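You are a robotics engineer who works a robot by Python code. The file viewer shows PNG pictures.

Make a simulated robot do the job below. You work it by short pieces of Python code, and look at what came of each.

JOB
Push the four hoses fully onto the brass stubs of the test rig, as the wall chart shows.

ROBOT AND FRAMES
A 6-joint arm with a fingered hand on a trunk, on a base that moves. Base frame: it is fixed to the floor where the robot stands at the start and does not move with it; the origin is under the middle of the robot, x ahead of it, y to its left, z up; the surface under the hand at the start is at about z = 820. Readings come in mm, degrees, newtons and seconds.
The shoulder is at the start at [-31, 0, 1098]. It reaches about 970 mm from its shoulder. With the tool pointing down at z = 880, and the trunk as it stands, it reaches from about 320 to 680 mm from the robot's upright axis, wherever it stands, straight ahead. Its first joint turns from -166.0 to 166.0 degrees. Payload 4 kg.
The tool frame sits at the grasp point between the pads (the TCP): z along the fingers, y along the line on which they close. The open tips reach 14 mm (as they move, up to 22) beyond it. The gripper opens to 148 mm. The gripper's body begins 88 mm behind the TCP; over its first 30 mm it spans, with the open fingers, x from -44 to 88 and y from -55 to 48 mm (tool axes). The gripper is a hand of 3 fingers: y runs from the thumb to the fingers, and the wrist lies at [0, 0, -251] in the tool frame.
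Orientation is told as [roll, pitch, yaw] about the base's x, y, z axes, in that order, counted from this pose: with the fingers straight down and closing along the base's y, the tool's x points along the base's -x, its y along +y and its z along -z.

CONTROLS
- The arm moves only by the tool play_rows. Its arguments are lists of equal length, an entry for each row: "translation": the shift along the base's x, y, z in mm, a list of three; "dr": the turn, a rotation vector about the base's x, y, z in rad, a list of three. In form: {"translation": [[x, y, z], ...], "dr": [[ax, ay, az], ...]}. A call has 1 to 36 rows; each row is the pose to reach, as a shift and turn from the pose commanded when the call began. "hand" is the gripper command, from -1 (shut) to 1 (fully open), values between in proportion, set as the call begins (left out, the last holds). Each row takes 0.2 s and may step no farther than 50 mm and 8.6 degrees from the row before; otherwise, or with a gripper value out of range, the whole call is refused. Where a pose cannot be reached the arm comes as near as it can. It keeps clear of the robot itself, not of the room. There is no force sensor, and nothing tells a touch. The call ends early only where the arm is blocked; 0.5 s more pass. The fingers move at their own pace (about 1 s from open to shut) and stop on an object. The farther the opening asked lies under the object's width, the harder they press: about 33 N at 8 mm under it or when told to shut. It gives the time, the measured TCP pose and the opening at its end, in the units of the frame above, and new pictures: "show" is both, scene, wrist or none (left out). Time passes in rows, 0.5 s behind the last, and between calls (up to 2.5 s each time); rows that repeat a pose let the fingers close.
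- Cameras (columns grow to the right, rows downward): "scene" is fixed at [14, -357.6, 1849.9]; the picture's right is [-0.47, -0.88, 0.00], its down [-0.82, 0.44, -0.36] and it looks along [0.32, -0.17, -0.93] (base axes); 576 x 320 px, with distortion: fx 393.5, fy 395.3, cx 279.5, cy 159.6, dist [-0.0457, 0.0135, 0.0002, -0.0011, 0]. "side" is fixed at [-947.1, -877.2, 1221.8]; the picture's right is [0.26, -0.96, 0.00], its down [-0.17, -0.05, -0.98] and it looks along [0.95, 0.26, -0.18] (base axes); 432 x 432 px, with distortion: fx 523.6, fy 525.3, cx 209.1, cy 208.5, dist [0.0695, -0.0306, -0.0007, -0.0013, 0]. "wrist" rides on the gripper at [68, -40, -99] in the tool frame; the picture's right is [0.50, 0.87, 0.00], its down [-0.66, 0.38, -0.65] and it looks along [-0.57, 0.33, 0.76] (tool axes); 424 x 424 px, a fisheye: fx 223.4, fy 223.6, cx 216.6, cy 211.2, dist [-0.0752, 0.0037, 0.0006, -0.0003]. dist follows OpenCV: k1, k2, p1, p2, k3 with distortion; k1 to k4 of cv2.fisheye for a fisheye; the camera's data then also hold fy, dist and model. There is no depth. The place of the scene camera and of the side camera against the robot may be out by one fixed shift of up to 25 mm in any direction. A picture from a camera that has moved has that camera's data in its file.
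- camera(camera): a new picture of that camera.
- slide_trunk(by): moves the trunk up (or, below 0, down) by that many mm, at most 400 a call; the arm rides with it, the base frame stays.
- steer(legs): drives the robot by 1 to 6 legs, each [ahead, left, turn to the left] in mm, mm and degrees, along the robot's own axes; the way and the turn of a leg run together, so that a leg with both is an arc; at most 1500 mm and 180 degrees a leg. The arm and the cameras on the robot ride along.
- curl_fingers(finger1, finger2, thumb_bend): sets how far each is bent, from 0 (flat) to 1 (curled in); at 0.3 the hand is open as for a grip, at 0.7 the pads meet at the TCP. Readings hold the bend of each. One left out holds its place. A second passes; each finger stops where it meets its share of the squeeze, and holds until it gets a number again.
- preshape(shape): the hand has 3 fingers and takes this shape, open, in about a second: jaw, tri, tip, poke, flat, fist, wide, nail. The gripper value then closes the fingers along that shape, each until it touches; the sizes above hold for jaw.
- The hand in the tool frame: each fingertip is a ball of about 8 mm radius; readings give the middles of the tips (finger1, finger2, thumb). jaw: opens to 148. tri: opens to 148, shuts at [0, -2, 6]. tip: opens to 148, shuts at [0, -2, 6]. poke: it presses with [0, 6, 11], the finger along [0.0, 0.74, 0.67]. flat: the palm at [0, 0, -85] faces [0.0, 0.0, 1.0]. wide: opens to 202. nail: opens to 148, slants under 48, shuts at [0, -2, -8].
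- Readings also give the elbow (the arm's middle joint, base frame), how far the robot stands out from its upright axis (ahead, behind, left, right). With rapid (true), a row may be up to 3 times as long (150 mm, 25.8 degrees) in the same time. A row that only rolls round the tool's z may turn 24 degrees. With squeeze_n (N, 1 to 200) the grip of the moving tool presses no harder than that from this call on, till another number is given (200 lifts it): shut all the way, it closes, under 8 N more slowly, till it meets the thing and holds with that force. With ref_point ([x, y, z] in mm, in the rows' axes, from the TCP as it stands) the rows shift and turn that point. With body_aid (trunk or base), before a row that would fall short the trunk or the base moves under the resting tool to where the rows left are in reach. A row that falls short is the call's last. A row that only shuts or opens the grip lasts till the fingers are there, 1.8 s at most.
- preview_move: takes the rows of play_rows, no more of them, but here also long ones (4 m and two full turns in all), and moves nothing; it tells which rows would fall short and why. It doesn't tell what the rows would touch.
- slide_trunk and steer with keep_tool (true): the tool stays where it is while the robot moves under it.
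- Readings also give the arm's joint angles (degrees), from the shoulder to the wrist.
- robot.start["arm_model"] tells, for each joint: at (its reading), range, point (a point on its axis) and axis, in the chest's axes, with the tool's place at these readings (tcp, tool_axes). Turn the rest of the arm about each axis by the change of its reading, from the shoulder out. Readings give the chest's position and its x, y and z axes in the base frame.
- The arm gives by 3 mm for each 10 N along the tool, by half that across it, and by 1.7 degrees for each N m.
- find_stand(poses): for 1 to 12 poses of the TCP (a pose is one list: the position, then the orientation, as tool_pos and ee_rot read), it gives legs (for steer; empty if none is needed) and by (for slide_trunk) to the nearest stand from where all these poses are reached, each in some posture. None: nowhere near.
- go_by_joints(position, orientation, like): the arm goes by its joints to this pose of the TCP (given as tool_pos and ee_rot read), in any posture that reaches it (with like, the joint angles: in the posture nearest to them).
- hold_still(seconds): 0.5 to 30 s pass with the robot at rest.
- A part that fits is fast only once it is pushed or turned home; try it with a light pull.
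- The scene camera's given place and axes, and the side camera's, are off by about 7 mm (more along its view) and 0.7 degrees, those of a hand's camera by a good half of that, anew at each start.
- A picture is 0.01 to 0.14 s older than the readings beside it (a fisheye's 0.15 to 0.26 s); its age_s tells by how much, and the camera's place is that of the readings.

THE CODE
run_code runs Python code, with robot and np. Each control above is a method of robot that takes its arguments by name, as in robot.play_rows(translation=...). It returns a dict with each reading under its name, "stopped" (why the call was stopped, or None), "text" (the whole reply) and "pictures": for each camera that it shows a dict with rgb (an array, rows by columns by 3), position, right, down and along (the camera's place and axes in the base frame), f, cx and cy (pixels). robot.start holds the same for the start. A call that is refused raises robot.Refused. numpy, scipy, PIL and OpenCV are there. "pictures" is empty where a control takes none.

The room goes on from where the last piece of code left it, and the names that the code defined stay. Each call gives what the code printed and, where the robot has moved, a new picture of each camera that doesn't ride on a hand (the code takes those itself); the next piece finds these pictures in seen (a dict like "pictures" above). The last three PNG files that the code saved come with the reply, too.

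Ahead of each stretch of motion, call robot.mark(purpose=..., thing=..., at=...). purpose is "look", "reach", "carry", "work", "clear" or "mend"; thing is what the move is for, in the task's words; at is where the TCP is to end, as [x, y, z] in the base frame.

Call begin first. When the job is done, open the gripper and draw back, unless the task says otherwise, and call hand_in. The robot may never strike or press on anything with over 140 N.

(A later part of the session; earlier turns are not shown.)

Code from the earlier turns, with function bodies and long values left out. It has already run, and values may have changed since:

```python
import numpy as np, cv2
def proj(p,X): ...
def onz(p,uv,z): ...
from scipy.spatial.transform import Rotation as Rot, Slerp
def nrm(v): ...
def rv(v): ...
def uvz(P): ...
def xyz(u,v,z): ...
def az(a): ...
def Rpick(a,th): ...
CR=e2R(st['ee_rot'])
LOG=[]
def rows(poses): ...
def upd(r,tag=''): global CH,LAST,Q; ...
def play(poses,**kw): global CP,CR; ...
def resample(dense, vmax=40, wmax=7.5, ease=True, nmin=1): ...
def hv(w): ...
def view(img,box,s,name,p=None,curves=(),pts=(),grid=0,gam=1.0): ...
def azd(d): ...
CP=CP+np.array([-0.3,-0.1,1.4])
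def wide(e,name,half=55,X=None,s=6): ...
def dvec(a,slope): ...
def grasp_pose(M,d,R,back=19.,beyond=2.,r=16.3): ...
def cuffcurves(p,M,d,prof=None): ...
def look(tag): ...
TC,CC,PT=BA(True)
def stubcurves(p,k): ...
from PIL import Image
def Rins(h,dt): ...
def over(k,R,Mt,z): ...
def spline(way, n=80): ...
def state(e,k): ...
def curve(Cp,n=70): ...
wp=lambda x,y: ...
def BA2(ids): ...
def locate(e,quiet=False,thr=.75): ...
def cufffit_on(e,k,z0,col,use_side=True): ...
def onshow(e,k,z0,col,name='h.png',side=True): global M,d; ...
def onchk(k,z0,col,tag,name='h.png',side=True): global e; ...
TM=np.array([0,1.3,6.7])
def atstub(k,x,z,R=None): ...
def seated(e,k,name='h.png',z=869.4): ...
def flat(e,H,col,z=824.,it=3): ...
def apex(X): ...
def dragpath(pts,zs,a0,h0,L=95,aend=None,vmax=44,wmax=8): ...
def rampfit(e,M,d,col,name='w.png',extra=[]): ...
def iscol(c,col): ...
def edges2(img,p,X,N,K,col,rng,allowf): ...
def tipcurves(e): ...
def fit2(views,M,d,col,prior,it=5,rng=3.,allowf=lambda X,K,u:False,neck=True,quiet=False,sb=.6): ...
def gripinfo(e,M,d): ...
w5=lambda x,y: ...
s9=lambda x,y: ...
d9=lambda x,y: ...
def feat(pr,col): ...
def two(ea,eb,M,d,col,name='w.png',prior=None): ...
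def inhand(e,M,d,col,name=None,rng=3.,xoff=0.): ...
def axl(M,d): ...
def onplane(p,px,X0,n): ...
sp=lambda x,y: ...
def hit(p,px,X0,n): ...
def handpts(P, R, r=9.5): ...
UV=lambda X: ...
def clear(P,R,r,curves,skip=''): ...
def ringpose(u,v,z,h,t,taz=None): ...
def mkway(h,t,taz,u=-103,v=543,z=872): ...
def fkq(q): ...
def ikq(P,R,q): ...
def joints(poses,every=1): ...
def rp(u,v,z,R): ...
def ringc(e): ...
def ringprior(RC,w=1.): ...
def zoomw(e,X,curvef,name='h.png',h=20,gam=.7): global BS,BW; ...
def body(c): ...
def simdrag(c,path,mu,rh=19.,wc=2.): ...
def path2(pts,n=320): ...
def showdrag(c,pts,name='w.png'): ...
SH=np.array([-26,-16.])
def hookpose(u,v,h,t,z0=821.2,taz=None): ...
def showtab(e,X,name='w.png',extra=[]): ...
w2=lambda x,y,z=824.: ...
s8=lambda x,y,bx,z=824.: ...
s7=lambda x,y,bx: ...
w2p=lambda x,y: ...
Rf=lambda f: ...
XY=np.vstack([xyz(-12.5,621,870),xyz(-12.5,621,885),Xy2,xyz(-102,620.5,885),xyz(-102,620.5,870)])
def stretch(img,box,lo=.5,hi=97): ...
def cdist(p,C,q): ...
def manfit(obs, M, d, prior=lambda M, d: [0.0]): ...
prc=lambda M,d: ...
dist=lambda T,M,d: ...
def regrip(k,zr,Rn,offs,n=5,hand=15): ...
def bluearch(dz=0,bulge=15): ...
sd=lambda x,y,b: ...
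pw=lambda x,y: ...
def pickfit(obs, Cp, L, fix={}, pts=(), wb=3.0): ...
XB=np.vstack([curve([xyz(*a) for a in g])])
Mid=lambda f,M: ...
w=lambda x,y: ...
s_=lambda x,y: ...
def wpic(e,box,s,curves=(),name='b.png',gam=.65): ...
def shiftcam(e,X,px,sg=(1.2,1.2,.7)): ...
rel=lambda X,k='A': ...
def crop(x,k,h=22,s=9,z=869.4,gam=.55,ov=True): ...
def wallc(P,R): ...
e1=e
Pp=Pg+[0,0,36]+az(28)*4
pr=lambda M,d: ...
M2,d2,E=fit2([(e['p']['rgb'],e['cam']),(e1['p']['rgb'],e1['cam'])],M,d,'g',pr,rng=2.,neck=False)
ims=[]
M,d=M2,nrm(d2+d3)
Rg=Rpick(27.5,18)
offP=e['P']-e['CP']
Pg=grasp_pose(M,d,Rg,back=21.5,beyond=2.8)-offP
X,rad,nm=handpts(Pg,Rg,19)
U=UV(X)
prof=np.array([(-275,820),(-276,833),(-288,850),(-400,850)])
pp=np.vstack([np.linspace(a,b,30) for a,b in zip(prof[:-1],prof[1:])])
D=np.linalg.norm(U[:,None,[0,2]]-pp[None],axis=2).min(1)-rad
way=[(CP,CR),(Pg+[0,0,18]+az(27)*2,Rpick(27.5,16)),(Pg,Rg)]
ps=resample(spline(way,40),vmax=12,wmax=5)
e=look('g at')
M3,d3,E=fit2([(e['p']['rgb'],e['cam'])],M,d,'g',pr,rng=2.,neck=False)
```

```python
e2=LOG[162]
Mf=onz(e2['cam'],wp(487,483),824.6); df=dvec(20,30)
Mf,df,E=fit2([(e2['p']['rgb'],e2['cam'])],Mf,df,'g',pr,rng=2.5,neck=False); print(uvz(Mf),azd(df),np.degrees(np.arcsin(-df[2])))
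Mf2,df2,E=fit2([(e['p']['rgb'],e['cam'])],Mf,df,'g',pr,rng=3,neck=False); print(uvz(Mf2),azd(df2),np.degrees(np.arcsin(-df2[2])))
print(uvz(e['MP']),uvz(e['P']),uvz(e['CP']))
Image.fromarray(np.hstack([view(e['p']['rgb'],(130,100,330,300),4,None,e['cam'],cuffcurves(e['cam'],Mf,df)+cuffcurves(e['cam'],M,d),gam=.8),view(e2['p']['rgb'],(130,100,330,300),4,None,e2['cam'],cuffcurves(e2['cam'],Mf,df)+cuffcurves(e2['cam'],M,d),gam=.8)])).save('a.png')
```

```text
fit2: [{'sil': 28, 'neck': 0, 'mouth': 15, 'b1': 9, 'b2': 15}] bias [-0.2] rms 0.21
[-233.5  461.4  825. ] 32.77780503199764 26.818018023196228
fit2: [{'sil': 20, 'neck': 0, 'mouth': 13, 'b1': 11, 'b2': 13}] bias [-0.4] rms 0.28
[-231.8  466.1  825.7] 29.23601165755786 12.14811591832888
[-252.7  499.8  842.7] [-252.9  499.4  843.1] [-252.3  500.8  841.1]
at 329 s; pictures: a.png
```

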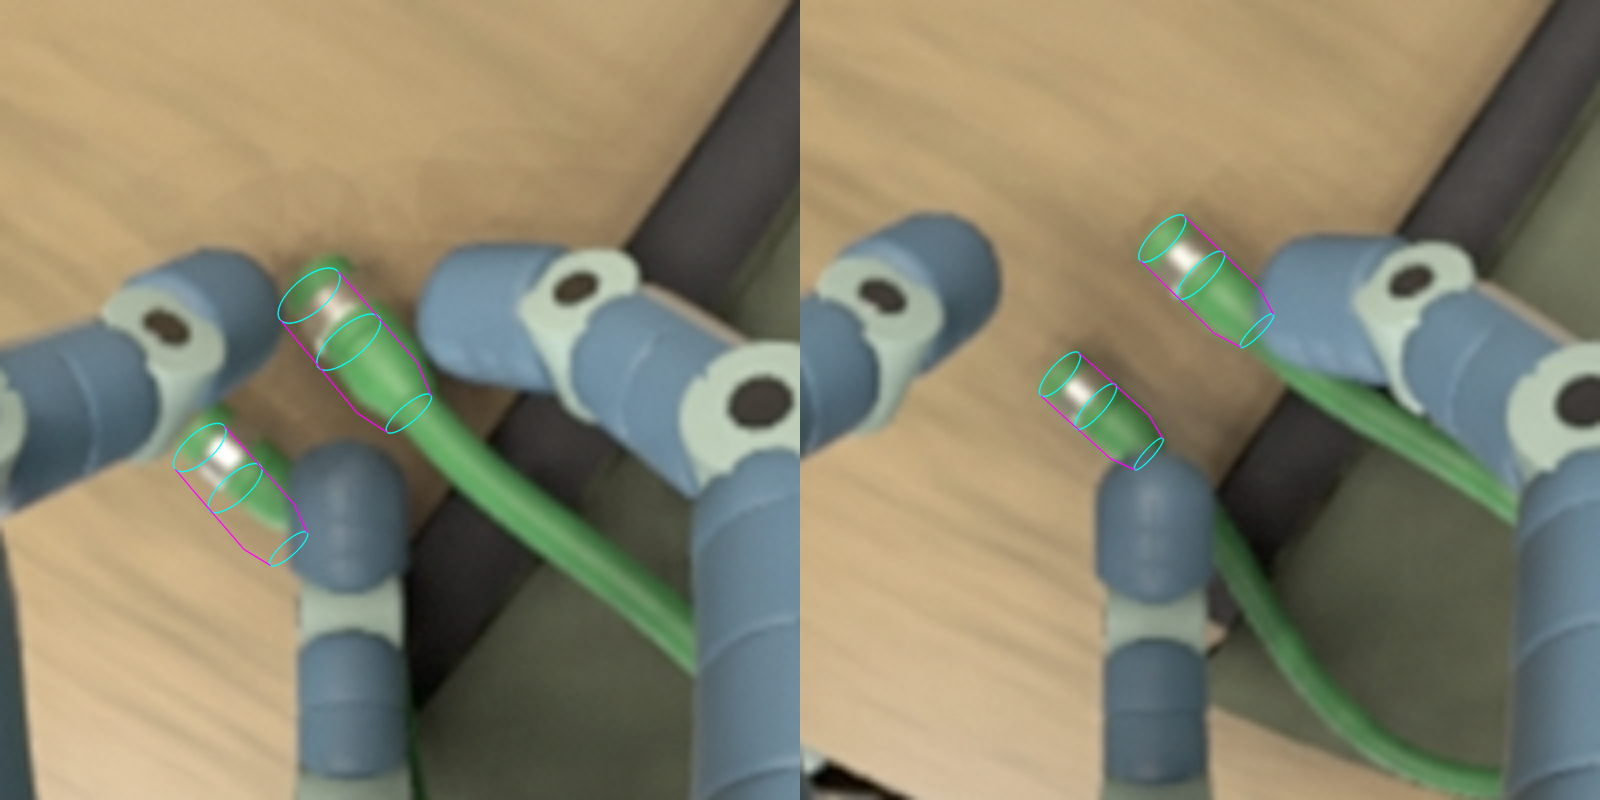

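```python
P0=CP.copy(); D=az(27)*3.0+xyz(0,2.2,0)+[0,0,.3]
r=play([(P0+D*.6,CR),(P0+D,CR),(P0+D,CR),(P0+D,CR)])
e=look('g at2'); locate(e)
M3,d3,E=fit2([(e['p']['rgb'],e['cam'])],M3,d3,'g',pr,rng=2.,neck=False)
print(uvz(M3),azd(d3),np.degrees(np.arcsin(-d3[2])))
gripinfo(e,e['R'].T@(M3-e['P']),e['R'].T@d3)
wpic(e,(170,130,280,240),7,cuffcurves(e['cam'],M3,d3),gam=.8)
```

```text
t=330.0 stop=None pos=[  46.3 -558.6  842.5] err=[-0.2  1.   1.1] rot_err=[ 0.1  0.3 -0.1] q=[88.8 52.7  0.  81.4 29.3 58.1 44.8] w=26.5 bend=[0.62, 0.63, 0.63] tips=[[19.5, 11.7, 6.2], [-18.0, 12.2, 5.6], [0.0, -21.8, 5.6]] chest=[-60.1, -0.3, 1102.3]
snap 164 g at2 cam in tool [ 69.1 -38.7 -98.3]
locate [] shift [0.0, 0.0, 0.0, 0.0, 0.0, 0.0] res None vs cmd [ 0.1 -1.5  0.1]
fit2: [{'sil': 28, 'neck': 0, 'mouth': 15, 'b1': 9, 'b2': 15}] bias [-0.2] rms 0.16
[-238.4  503.5  824.6] 27.645493185034155 35.4032877012848
mouth [1.2, -5.2, 19.5] phi 36.8 side -0.0 back 21.2 beyond 5.5 x 0.5| thumb back 1.2 dist 21.7
(170, 130, 280, 240) 7
at 330 s; pictures: scene, side, b.png
```

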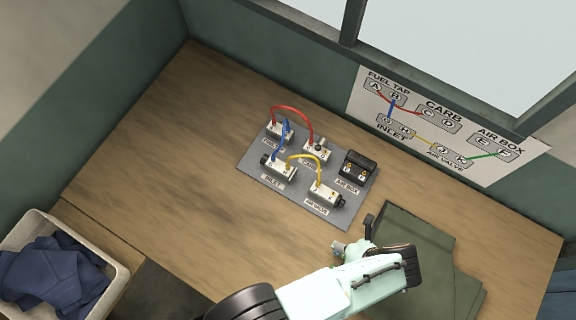

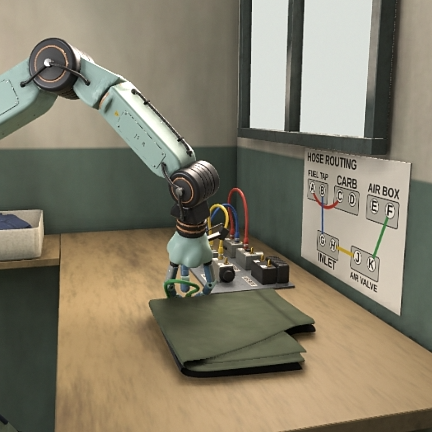

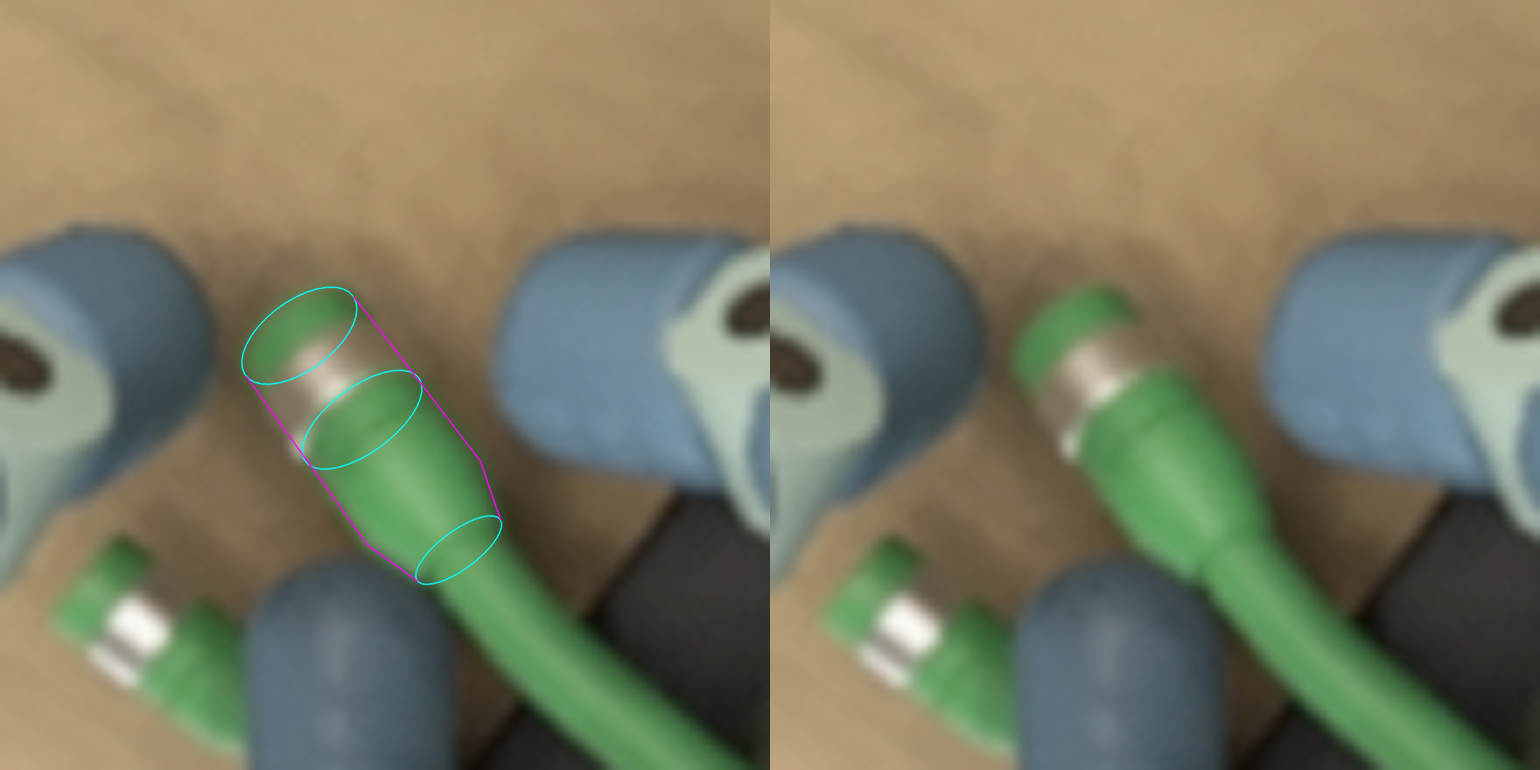

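```python
r=robot.curl_fingers(finger1=.72,finger2=.72,thumb_bend=.68); upd(r)
e=look('g grip'); locate(e)
Mt,dt=inhand(e,e['R'].T@(M3-e['P']),e['R'].T@d3,'g','a.png')
Image.fromarray(view(e['p']['rgb'],(0,0,424,424),2.5,None,gam=.8)).save('b.png')
```

```text
t=331.3 stop=None pos=[  47.2 -559.6  841.2] err=[ 0.7  0.  -0.2] rot_err=[ 0.   0.1 -0.1] q=[88.8 52.8  0.  81.4 29.5 58.  44.5] w=12.5 bend=[0.62, 0.73, 0.68] tips=[[17.9, 9.6, 8.0], [-1.7, 0.5, 1.8], [0.0, -11.2, 5.8]] chest=[-60.7, 0.3, 1103.3]
snap 165 g grip cam in tool [ 67.9 -39.9 -99.8]
locate [] shift [0.0, 0.0, 0.0, 0.0, 0.0, 0.0] res None vs cmd [ 0.5 -1.2 -0.1]
fit2: [{'sil': 22, 'neck': 4, 'mouth': 15, 'b1': 9, 'b2': 15}] bias [-0.5] rms 0.37
mouth [8.8, -8.2, 18.6] phi 38.9 side 2.0 back 19.0 beyond 1.6 x -0.0| thumb back 8.4 dist 13.4
at 333 s; pictures: scene, side, a.png, b.png
```

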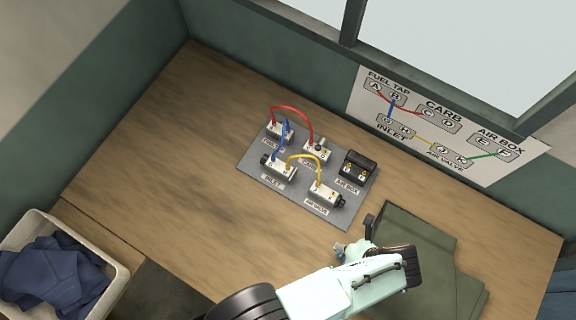

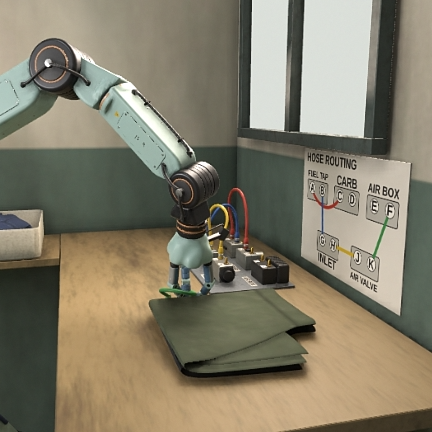

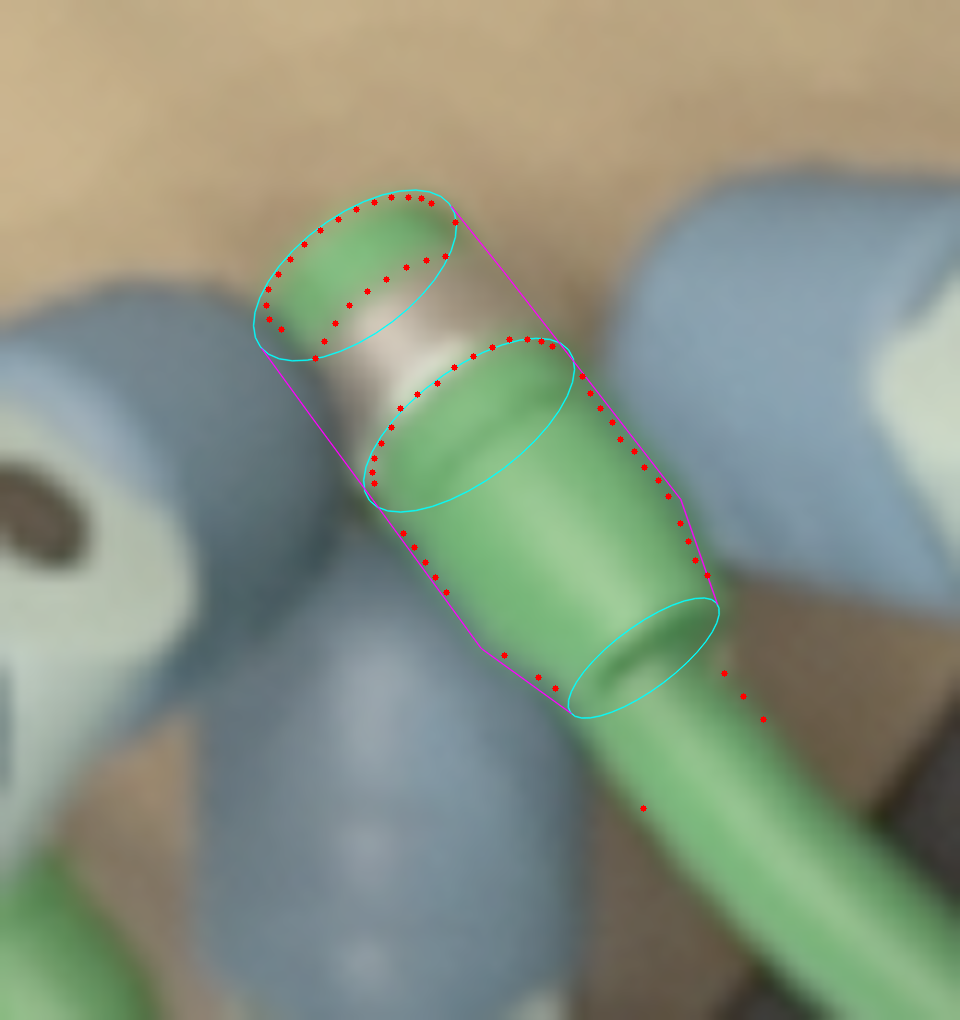

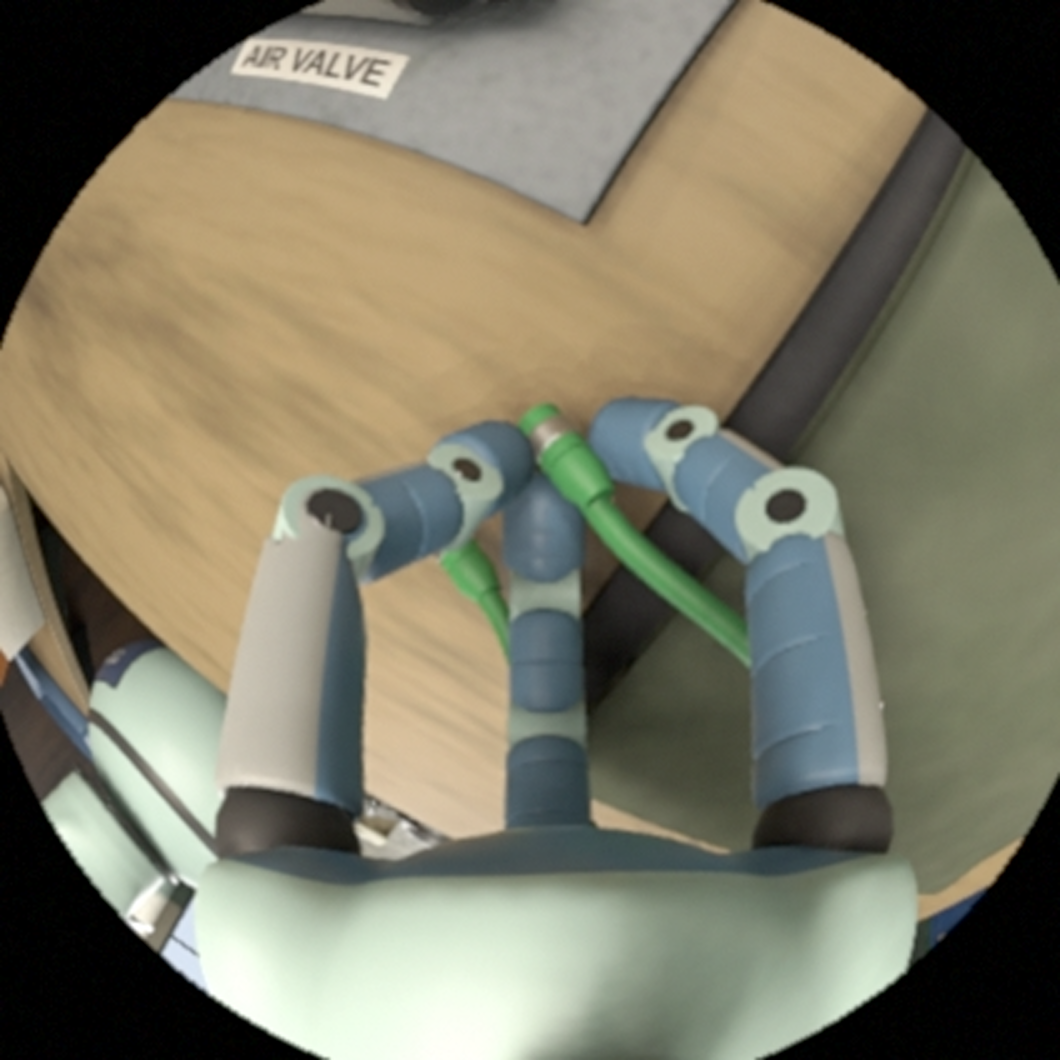

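```python
c=CP+CR@TM; Rn=Rpick(27.5,13)
robot.mark(purpose='mend',thing='grip on the green hose cuff',at=(c+xyz(0,2,0)-Rn@TM).round(0).tolist())
ps=[(CP,CR),(c+xyz(.3,1,.3)-Rpick(27.5,15.5)@TM,Rpick(27.5,15.5))]+[(c+xyz(.6,2,.5)-Rn@TM,Rn)]*3
r=play(ps,hand=hv(25),squeeze_n=20)
e=look('g at3'); locate(e)
M3,d3,E=fit2([(e['p']['rgb'],e['cam'])],M3+xyz(0,4,0),d3,'g',pr,rng=4.,neck=False)
print(uvz(M3),azd(d3),np.degrees(np.arcsin(-d3[2])))
gripinfo(e,e['R'].T@(M3-e['P']),e['R'].T@d3)
wpic(e,(170,130,290,250),7,cuffcurves(e['cam'],M3,d3),gam=.8)
```

```text
t=335.1 stop=None pos=[  48.7 -561.4  841. ] err=[ 0.1 -0.6 -1. ] rot_err=[-0.2 -0.3 -0.2] q=[87.  50.8  0.  83.7 26.3 53.6 47.8] w=26.1 bend=[0.63, 0.64, 0.63] tips=[[18.3, 11.1, 6.4], [-17.4, 9.8, 5.7], [0.1, -20.9, 5.3]] chest=[-60.8, 0.1, 1103.2]
snap 166 g at3 cam in tool [  68.7  -39.2 -100.8]
locate [] shift [0.0, 0.0, 0.0, 0.0, 0.0, 0.0] res None vs cmd [-0.4 -0.4 -0.3]
fit2: [{'sil': 30, 'neck': 0, 'mouth': 15, 'b1': 10, 'b2': 15}] bias [-0.2] rms 0.23
[-235.   510.2  825.1] 15.838896837530225 29.337895576067684
mouth [4.3, -9.6, 19.3] phi 46.9 side 9.9 back 24.0 beyond 4.0 x -0.3| thumb back 2.0 dist 18.4
(170, 130, 290, 250) 7
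at 335 s; pictures: scene, side, b.png
```

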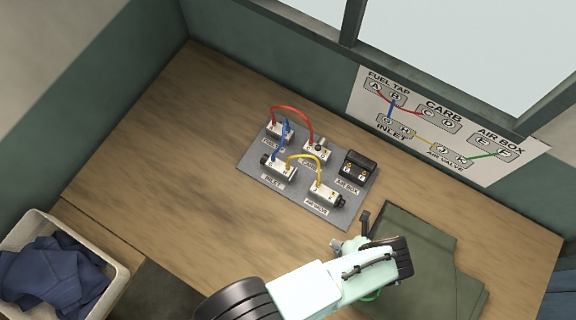

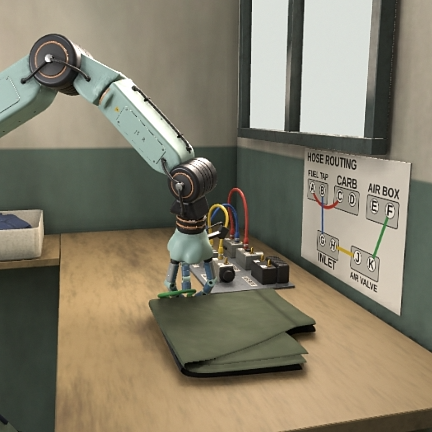

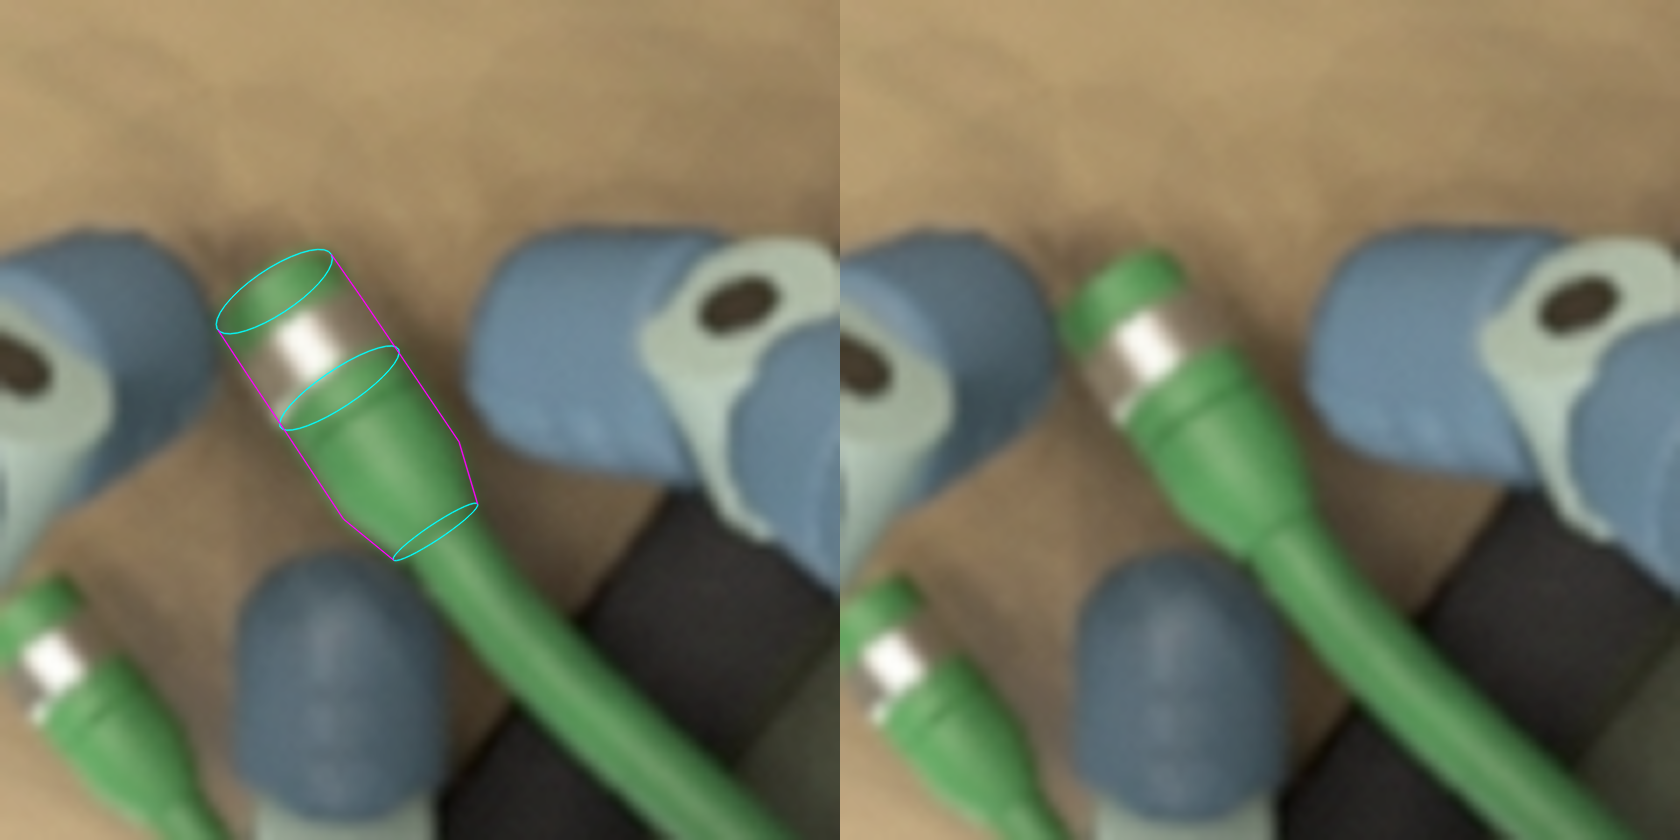

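```python
def clothc(P,R,r=20):
    X,rad,nm=handpts(P,R,r); U=UV(X); D=np.linalg.norm(U[:,None,[0,2]]-pp[None],axis=2).min(1)-rad
    return [round(min(D[i] for i in range(len(D)) if nm[i][:2]==f),1) for f in ('f1','f2')]
print([clothc(LOG[i]['P'],LOG[i]['R']) for i in (163,164,165,166,118,86,25)])
for h in (18,22):
  for th in (12,14,16):
    R=Rpick(h,th); P=grasp_pose(M3,d3,R,back=22,beyond=3.); print(h,th,uvz(P),clothc(P,R))
```

```text
[[np.float64(0.4), np.float64(3.5)], [np.float64(2.4), np.float64(5.6)], [np.float64(2.6), np.float64(5.7)], [np.float64(4.6), np.float64(7.4)], [np.float64(3.6), np.float64(-0.3)], [np.float64(5.8), np.float64(8.3)], [np.float64(11.6), np.float64(12.4)]]
18 12 [-248.4  506.3  841.2] [np.float64(1.0), np.float64(11.9)]
18 14 [-248.7  506.2  841.5] [np.float64(0.3), np.float64(11.2)]
18 16 [-249.   506.2  841.7] [np.float64(-0.4), np.float64(10.5)]
22 12 [-248.4  506.   841.2] [np.float64(2.5), np.float64(10.1)]
22 14 [-248.7  505.9  841.5] [np.float64(1.8), np.float64(9.4)]
22 16 [-248.9  505.9  841.7] [np.float64(1.1), np.float64(8.7)]
at 335 s; pictures: none, as the robot has not moved
```

```python
r=robot.curl_fingers(finger1=.72,finger2=.72,thumb_bend=.68); upd(r)
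e=look('g grip2'); locate(e)
Mt,dt=inhand(e,e['R'].T@(M3-e['P']),e['R'].T@d3,'g','a.png')
print([(LOG[i]['tag'],LOG[i]['tips'].tolist()) for i in (87,88,119,120)])
```

```text
t=336.2 stop=None pos=[  49.9 -561.2  843.3] err=[ 1.3 -0.4  1.3] rot_err=[-0.2 -0.3 -0.1] q=[87.1 50.7  0.  83.6 26.3 53.8 47.7] w=7.4 bend=[0.66, 0.68, 0.69] tips=[[13.4, 7.0, 7.7], [-9.9, 4.8, 7.1], [-0.2, -11.4, 5.5]] chest=[-60.7, 0.5, 1103.3]
snap 167 g grip2 cam in tool [ 69.3 -38.8 -98.6]
locate [] shift [0.0, 0.0, 0.0, 0.0, 0.0, 0.0] res None vs cmd [0.3 0.1 1.2]
fit2: [{'sil': 18, 'neck': 6, 'mouth': 8, 'b1': 6, 'b2': 10}] bias [-0.6] rms 0.32
mouth [6.6, -10.7, 18.0] phi 46.6 side 14.1 back 19.9 beyond 3.7 x 0.0| thumb back 9.4 dist 10.6
[('y grip3', [[10.7, 5.0, 6.6], [-12.1, 5.7, 7.8], [0.5, -10.9, 3.8]]), ('y lift3', [[12.7, 4.7, 8.3], [-11.9, 5.3, 7.5], [-0.3, -10.9, 7.1]]), ('b grip', [[9.5, 6.4, 6.7], [-13.6, 7.7, 8.7], [0.3, -9.9, 5.4]]), ('b lift2', [[9.1, 3.8, 5.6], [-13.4, 8.2, 11.0], [0.0, -13.7, 6.4]])]
at 336 s; pictures: scene, side, a.png
```

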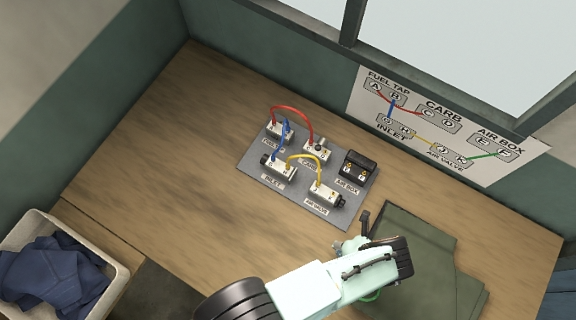

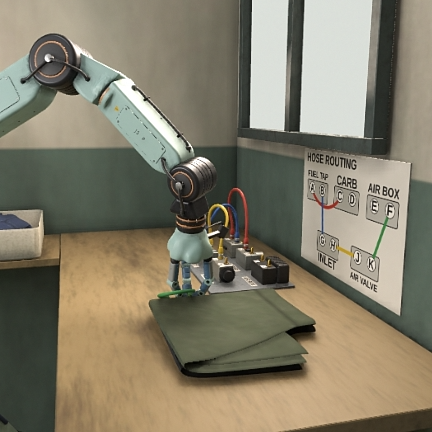

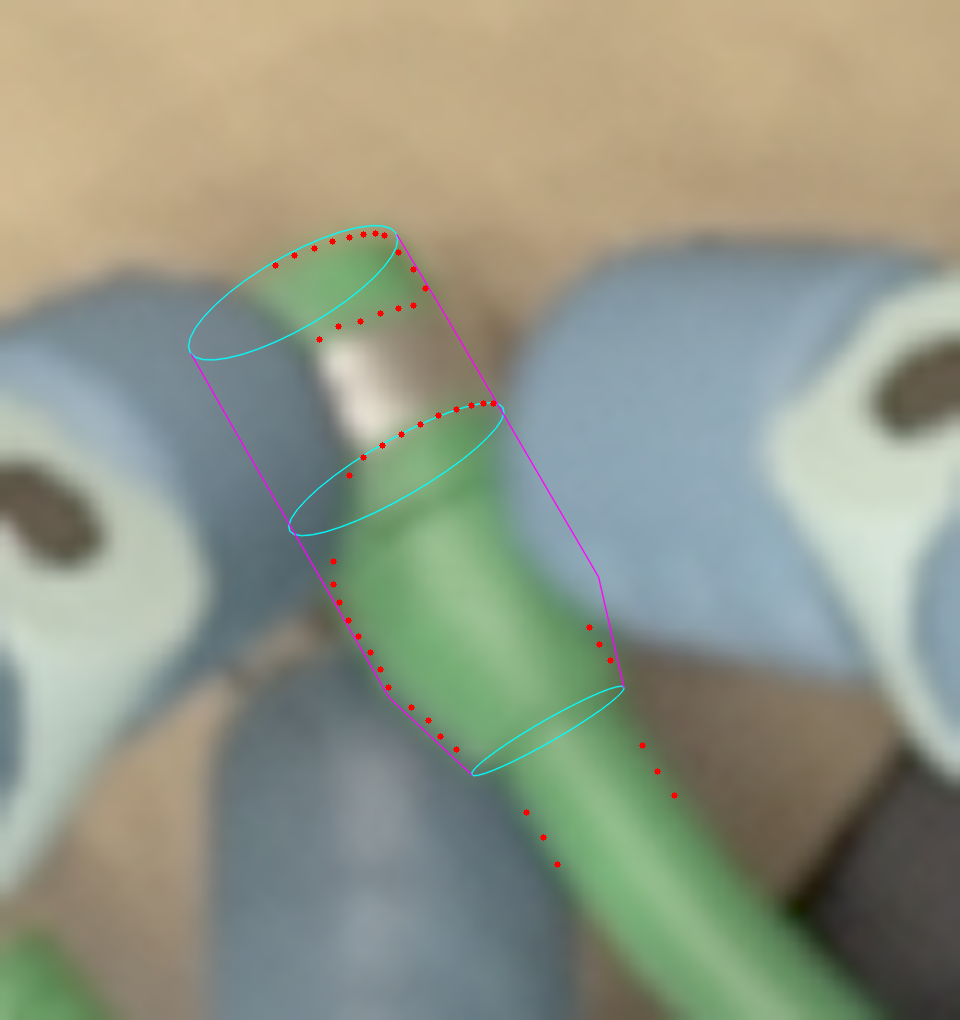

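```python
robot.mark(purpose='carry',thing='green hose to stub F',at=(PT['F']+[0,0,25]).round(0).tolist())
P0=CP.copy()
r=play([(P0+xyz(a,0,z),CR) for a,z in ((1,4),(3,12),(5,21),(6,28),(6,28),(6,28))])
e=look('g lift2'); locate(e)
Mt,dt=inhand(e,Mt,dt,'g','a.png')
Image.fromarray(view(e['p']['rgb'],(0,0,424,424),2.5,None,gam=.8)).save('b.png')
```

```text
t=337.5 stop=None pos=[  55.2 -557.5  869.4] err=[ 1.5  0.2 -0.6] rot_err=[0.1 0.2 0. ] q=[86.7 47.7  0.  84.2 25.1 56.  49.7] w=6.8 bend=[0.65, 0.68, 0.68] tips=[[12.7, 7.8, 7.8], [-9.2, 5.0, 5.7], [-0.4, -9.3, 5.5]] chest=[-60.8, 0.1, 1103.2]
snap 168 g lift2 cam in tool [  68.3  -39.3 -100.7]
locate [] shift [0.0, 0.0, 0.0, 0.0, 0.0, 0.0] res None vs cmd [ 1.2 -0.3  0. ]
fit2: [{'sil': 13, 'neck': 6, 'mouth': 12, 'b1': 8, 'b2': 8}] bias [-0.6] rms 0.28
mouth [6.9, -9.0, 20.0] phi 42.4 side 14.2 back 20.8 beyond 2.4 x 0.0| thumb back 12.0 dist 10.9
at 338 s; pictures: scene, side, a.png, b.png
```

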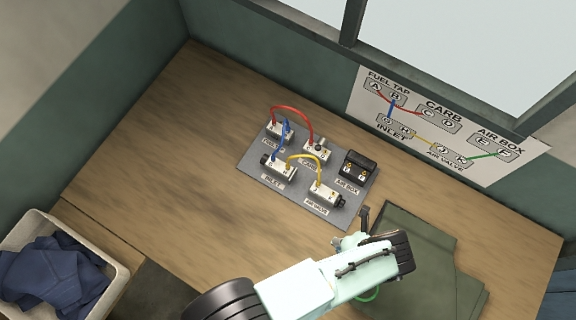

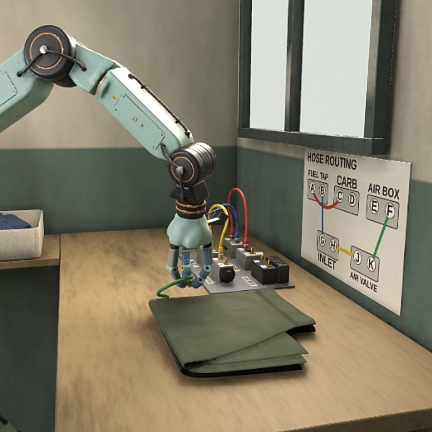

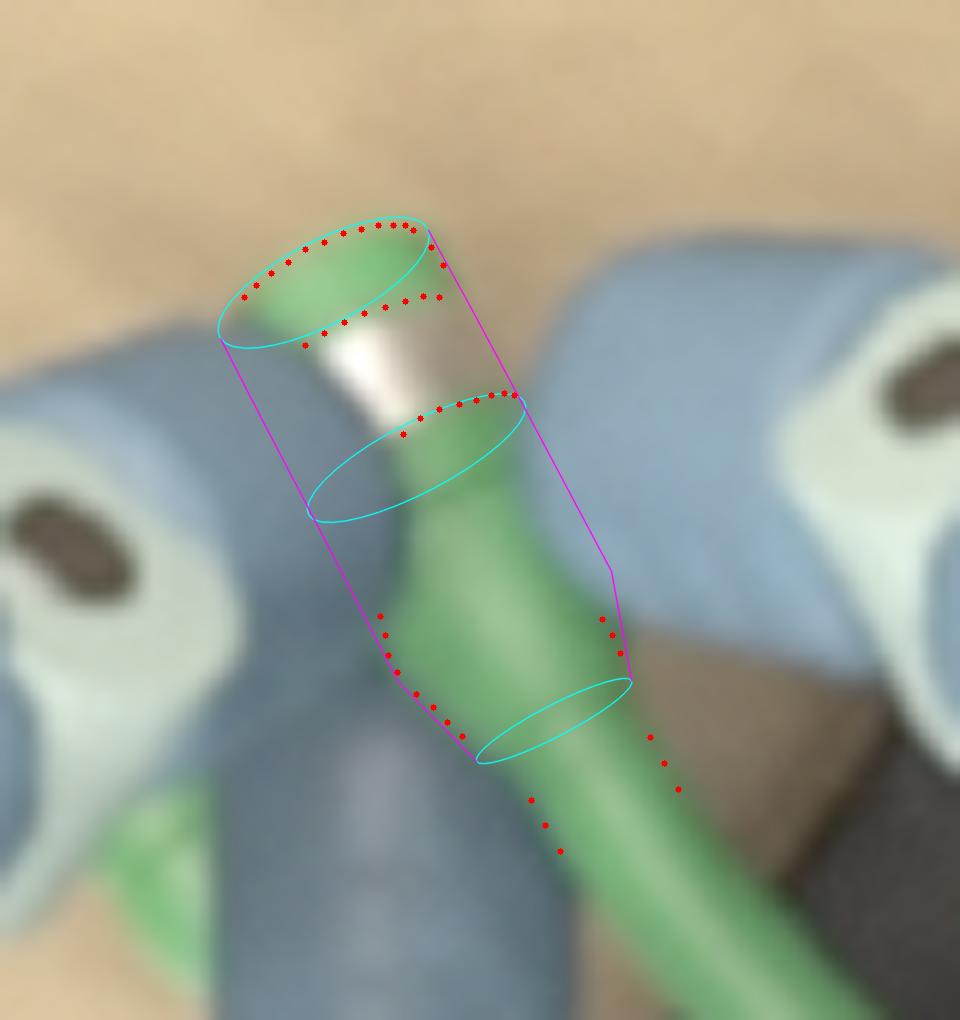

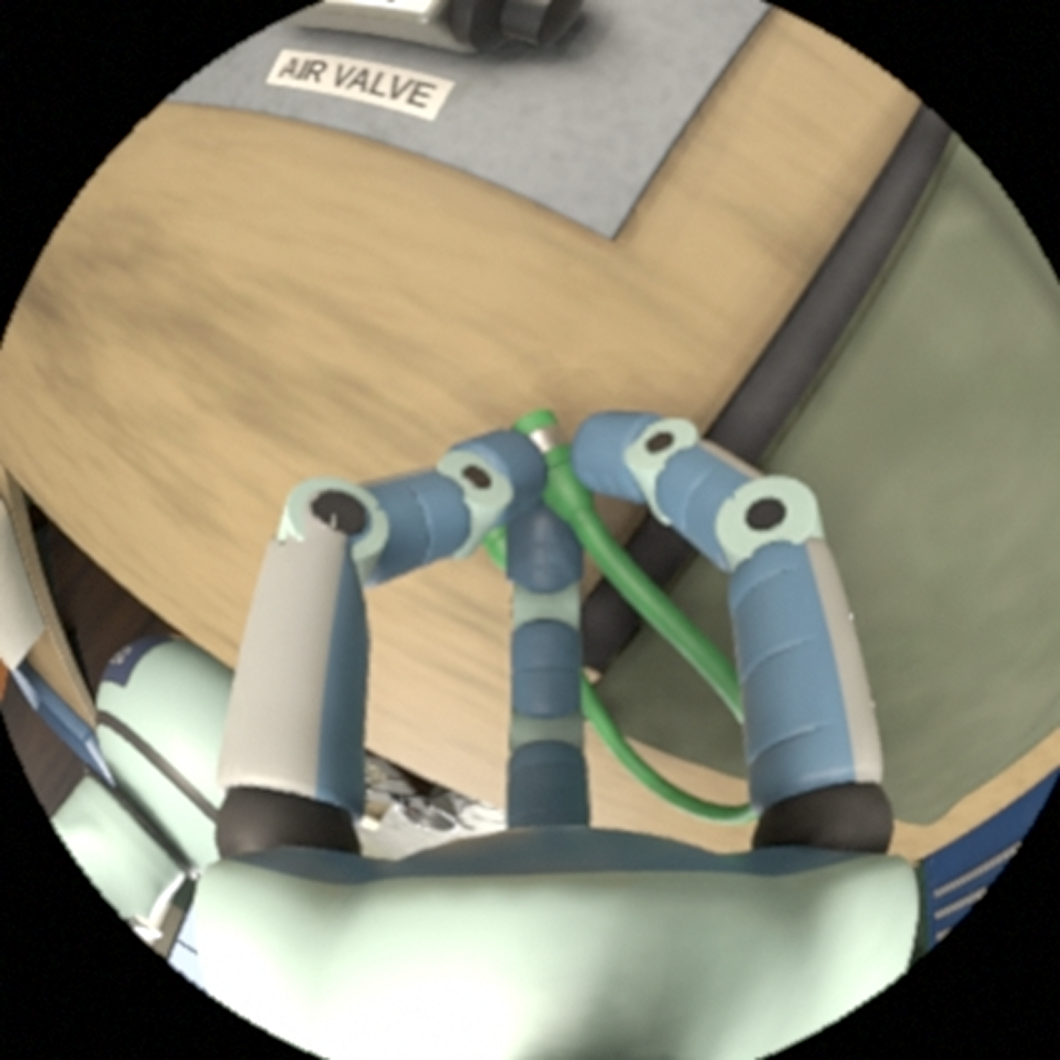

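```python
XR=curve([xyz(*a) for a in [(-30.5,710.4,870),(-30.5,710.6,900),(-29,712,940),(-12,711,987),(30,708,1007),(72,700,992),(85,704,944),(84,710,900),(84,710,870)]],90)
CUR={'y':XY,'r':XR,'b':XB}
print(UV(XY)[::6].round(0).tolist())
for h in (20,30,40,50,60,70,85,100,115,130,145):
    R=Rins(h,dt); P=over('F',R,Mt,876); W=uvz(P+R@[0,0,-251]); L=np.linalg.norm(W-[SH[0],SH[1],1098])
    print(h,'taz %.0f tilt %.0f L %.0f'%(azd(-R[:,2]),np.degrees(np.arccos(-R[2,2])),L),'arch az %.0f'%azd(-R[:,0]),clear(P,R,11,CUR,'F'),joints([(P,R)]).round(0)[0])
```

```text
[[-12.0, 621.0, 870.0], [-13.0, 620.0, 912.0], [-13.0, 618.0, 931.0], [-15.0, 616.0, 950.0], [-20.0, 618.0, 968.0], [-32.0, 625.0, 980.0], [-49.0, 635.0, 984.0], [-65.0, 643.0, 977.0], [-79.0, 645.0, 963.0], [-88.0, 639.0, 948.0], [-94.0, 631.0, 932.0], [-99.0, 625.0, 915.0], [-102.0, 620.0, 885.0]]
20 taz 5 tilt 44 L 804 arch az 110 {'y': (54, 'palm'), 'r': (40, 'palm'), 'b': (100, 'wrist'), 'rig': (-1, 'th1', 'E')} [ 58.  81.  12. -33.  91.  93.]
30 taz 15 tilt 44 L 774 arch az 120 {'y': (42, 'palm'), 'r': (26, 'wrist'), 'b': (83, 'wrist'), 'rig': (-2, 'th1', 'E')} [ 58.  81.  12. -35.  89.  87.]
40 taz 25 tilt 44 L 743 arch az 130 {'y': (27, 'palm'), 'r': (16, 'wrist'), 'b': (70, 'wrist'), 'rig': (2, 'th1', 'E')} [ 57.  81.  12. -37.  86.  80.]
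50 taz 35 tilt 44 L 711 arch az 140 {'y': (14, 'palm'), 'r': (16, 'wrist'), 'b': (62, 'wrist'), 'rig': (7, 'th1', 'E')} [ 57.  71.  33. -39.  73.  80.]
60 taz 45 tilt 44 L 680 arch az 150 {'y': (2, 'palm'), 'r': (8, 'cam'), 'b': (62, 'wrist'), 'rig': (11, 'th0', 'air')} [ 58.  62.  52. -43.  59.  80.]
70 taz 55 tilt 44 L 650 arch az 160 {'y': (-5, 'palm'), 'r': (5, 'cam'), 'b': (70, 'wrist'), 'rig': (10, 'th0', 'tF')} [ 59.  57.  64. -48.  47.  79.]
85 taz 70 tilt 44 L 611 arch az 175 {'y': (-4, 'palm'), 'r': (30, 'cam'), 'b': (79, 'cam'), 'rig': (9, 'th0', 'tF')} [ 61.  51.  77. -58.  30.  77.]
100 taz 85 tilt 44 L 581 arch az -170 {'y': (-14, 'cam'), 'r': (64, 'cam'), 'b': (86, 'cam'), 'rig': (9, 'th0', 'tF')} [ 65.  48.  85. -72.  16.  79.]
115 taz 100 tilt 44 L 565 arch az -155 {'y': (-8, 'cam'), 'r': (97, 'cam'), 'b': (108, 'cam'), 'rig': (9, 'th0', 'tF')} [ 69.  46.  89.  40.  -3. -47.]
130 taz 115 tilt 44 L 565 arch az -140 {'y': (22, 'cam'), 'r': (108, 'f12'), 'b': (138, 'cam'), 'rig': (10, 'th0', 'tF')} [ 74.  47.  89. -72. -13.  51.]
145 taz 130 tilt 44 L 581 arch az -125 {'y': (52, 'cam'), 'r': (118, 'f12'), 'b': (172, 'cam'), 'rig': (11, 'th0', 'air')} [  78.   50.   85.   90.   26. -125.]
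at 338 s; pictures: none, as the robot has not moved
```

```python
Rn=Rins(53,dt); offP=e['P']-e['CP']
v=Rot.from_matrix(Rn@CR.T).as_rotvec(); Rf=lambda f:rv(v*f)@CR
mp=lambda f,u,v_,z:(xyz(u,v_,z)-Rf(f)@Mt,Rf(f))
print(uvz(CP+CR@Mt))
F_=uvz(PT['F'])
way=[(CP,CR),mp(.25,-232,535,890),mp(.6,-236,610,925),mp(.9,-222,685,924),mp(1,F_[0]-4,F_[1]-1,904),mp(1,F_[0],F_[1],896)]
ps=resample(spline(way,160),vmax=30,wmax=6)
J=joints(ps).round(0)
for (P,R),j in zip(ps,J): print(uvz(P+R@Mt).round(0),j,clear(P,R,11,CUR,'F'))
t,d=rows(ps); print(robot.preview_move(translation=t,dr=d)['text'])
```

```text
[-229.2  512.9  852.5]
[-230.  515.  857.] [86. 47. 84. 23. 55. 51.] {'y': (128, 'cam'), 'r': (219, 'cam'), 'b': (241, 'cam'), 'rig': (33, 'f10', 'plate')}
[-230.  519.  867.] [85. 45. 84. 19. 54. 53.] {'y': (122, 'cam'), 'r': (210, 'cam'), 'b': (233, 'cam'), 'rig': (44, 'f10', 'plate')}
[-231.  527.  880.] [82. 44. 84. 13. 54. 56.] {'y': (114, 'cam'), 'r': (198, 'cam'), 'b': (221, 'cam'), 'rig': (58, 'f10', 'plate')}
[-232.  538.  893.] [80. 43. 82.  7. 54. 60.] {'y': (105, 'cam'), 'r': (184, 'cam'), 'b': (209, 'cam'), 'rig': (71, 'th0', 'plate')}
[-234.  554.  904.] [78. 43. 80.  1. 54. 64.] {'y': (95, 'cam'), 'r': (168, 'cam'), 'b': (197, 'cam'), 'rig': (76, 'th0', 'valve')}
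[-235.  572.  913.] [75. 44. 76. -5. 56. 67.] {'y': (85, 'cam'), 'r': (152, 'cam'), 'b': (185, 'cam'), 'rig': (73, 'th0', 'valve')}
[-236.  594.  921.] [ 73.  45.  71. -11.  57.  70.] {'y': (75, 'cam'), 'r': (135, 'cam'), 'b': (174, 'cam'), 'rig': (74, 'th0', 'valve')}
[-236.  616.  926.] [ 70.  48.  66. -16.  59.  72.] {'y': (68, 'cam'), 'r': (118, 'cam'), 'b': (162, 'cam'), 'rig': (76, 'th1', 'valve')}
[-235.  640.  929.] [ 68.  51.  60. -22.  62.  73.] {'y': (64, 'cam'), 'r': (100, 'cam'), 'b': (151, 'cam'), 'rig': (76, 'th1', 'valve')}
[-231.  663.  929.] [ 66.  55.  55. -27.  64.  75.] {'y': (62, 'cam'), 'r': (82, 'cam'), 'b': (139, 'cam'), 'rig': (73, 'th1', 'valve')}
[-224.  682.  925.] [ 63.  58.  50. -33.  66.  76.] {'y': (57, 'palm'), 'r': (63, 'cam'), 'b': (124, 'cam'), 'rig': (64, 'th0', 'air')}
[-207.  700.  916.] [ 60.  62.  44. -36.  68.  77.] {'y': (39, 'palm'), 'r': (41, 'cam'), 'b': (105, 'cam'), 'rig': (50, 'th0', 'tF')}
[-193.  709.  905.] [ 58.  65.  41. -39.  69.  78.] {'y': (24, 'palm'), 'r': (25, 'cam'), 'b': (86, 'wrist'), 'rig': (31, 'th1', 'E')}
[-188.  710.  896.] [ 58.  66.  41. -40.  70.  79.] {'y': (18, 'palm'), 'r': (21, 'cam'), 'b': (76, 'wrist'), 'rig': (22, 'th1', 'E')}
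every row is in reach
fingertips at the last pose, as now bent (base frame): [[213.0, -715.0, 914.0], [197.0, -699.0, 919.0], [209.0, -695.0, 908.0]]
at 338 s; pictures: scene, side
```

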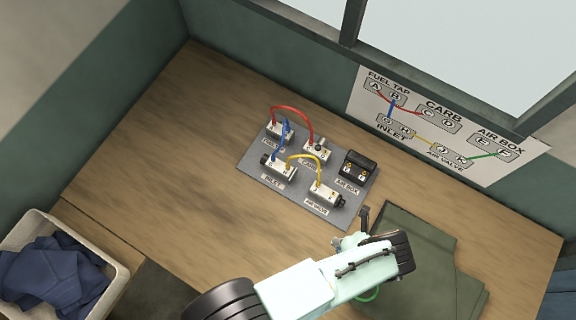

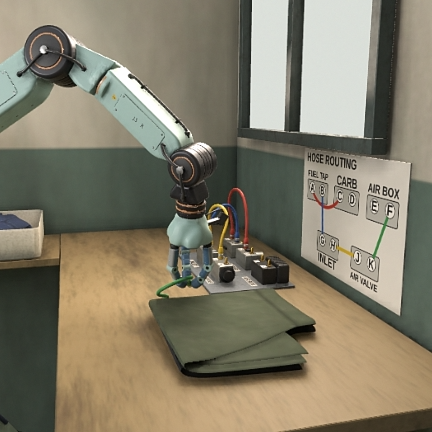

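```python
r=play(ps+[ps[-1]]*2)
e=look('g hoverF'); locate(e)
Mt,dt=inhand(e,Mt,dt,'g','a.png'); M,d=state(e,'F')
zoomw(e,M-4*d,lambda p:cuffcurves(p,M,d)+stubcurves(p,'F'),h=30)
wide(e,'b.png',45,xyz(-160,680,920),8)
```

```text
t=340.8 stop=None pos=[ 210.5 -698.8  917.7] err=[ 1.8  0.2 -0.2] rot_err=[-0.1  0.  -0.1] q=[ 57.6  66.3   0.   39.7 -39.6  70.   78.8] w=6.3 bend=[0.65, 0.68, 0.68] tips=[[12.7, 7.8, 7.8], [-9.2, 5.0, 5.7], [-0.4, -9.3, 5.5]] chest=[-60.6, 0.2, 1103.3]
snap 169 g hoverF cam in tool [ 68.3 -40.  -97.8]
locate ['tE', 'tF'] shift [0.37, 0.26, 0.57, 0.01, -0.01, 0.05] res 0.21 vs cmd [ 1.6 -0.4  0.2]
fit2: [{'sil': 10, 'neck': 3, 'mouth': 11, 'b1': 8, 'b2': 3}] bias [-0.4] rms 0.41
mouth [6.8, -8.2, 20.7] phi 39.8 side 14.2 back 20.7 beyond 2.3 x 0.0| thumb back 12.4 dist 11.4
mouth-stub [0.61, -0.01, 14.61] z 896.3 dir [-0.044, 0.017, -0.999]
BW (185, 143, 245, 203) s 10 BS (258, 240, 278, 260) s 30
S box (306, 127) s 8
D box (207, 196) s 8
at 342 s; pictures: scene, side, a.png, h.png, b.png
```

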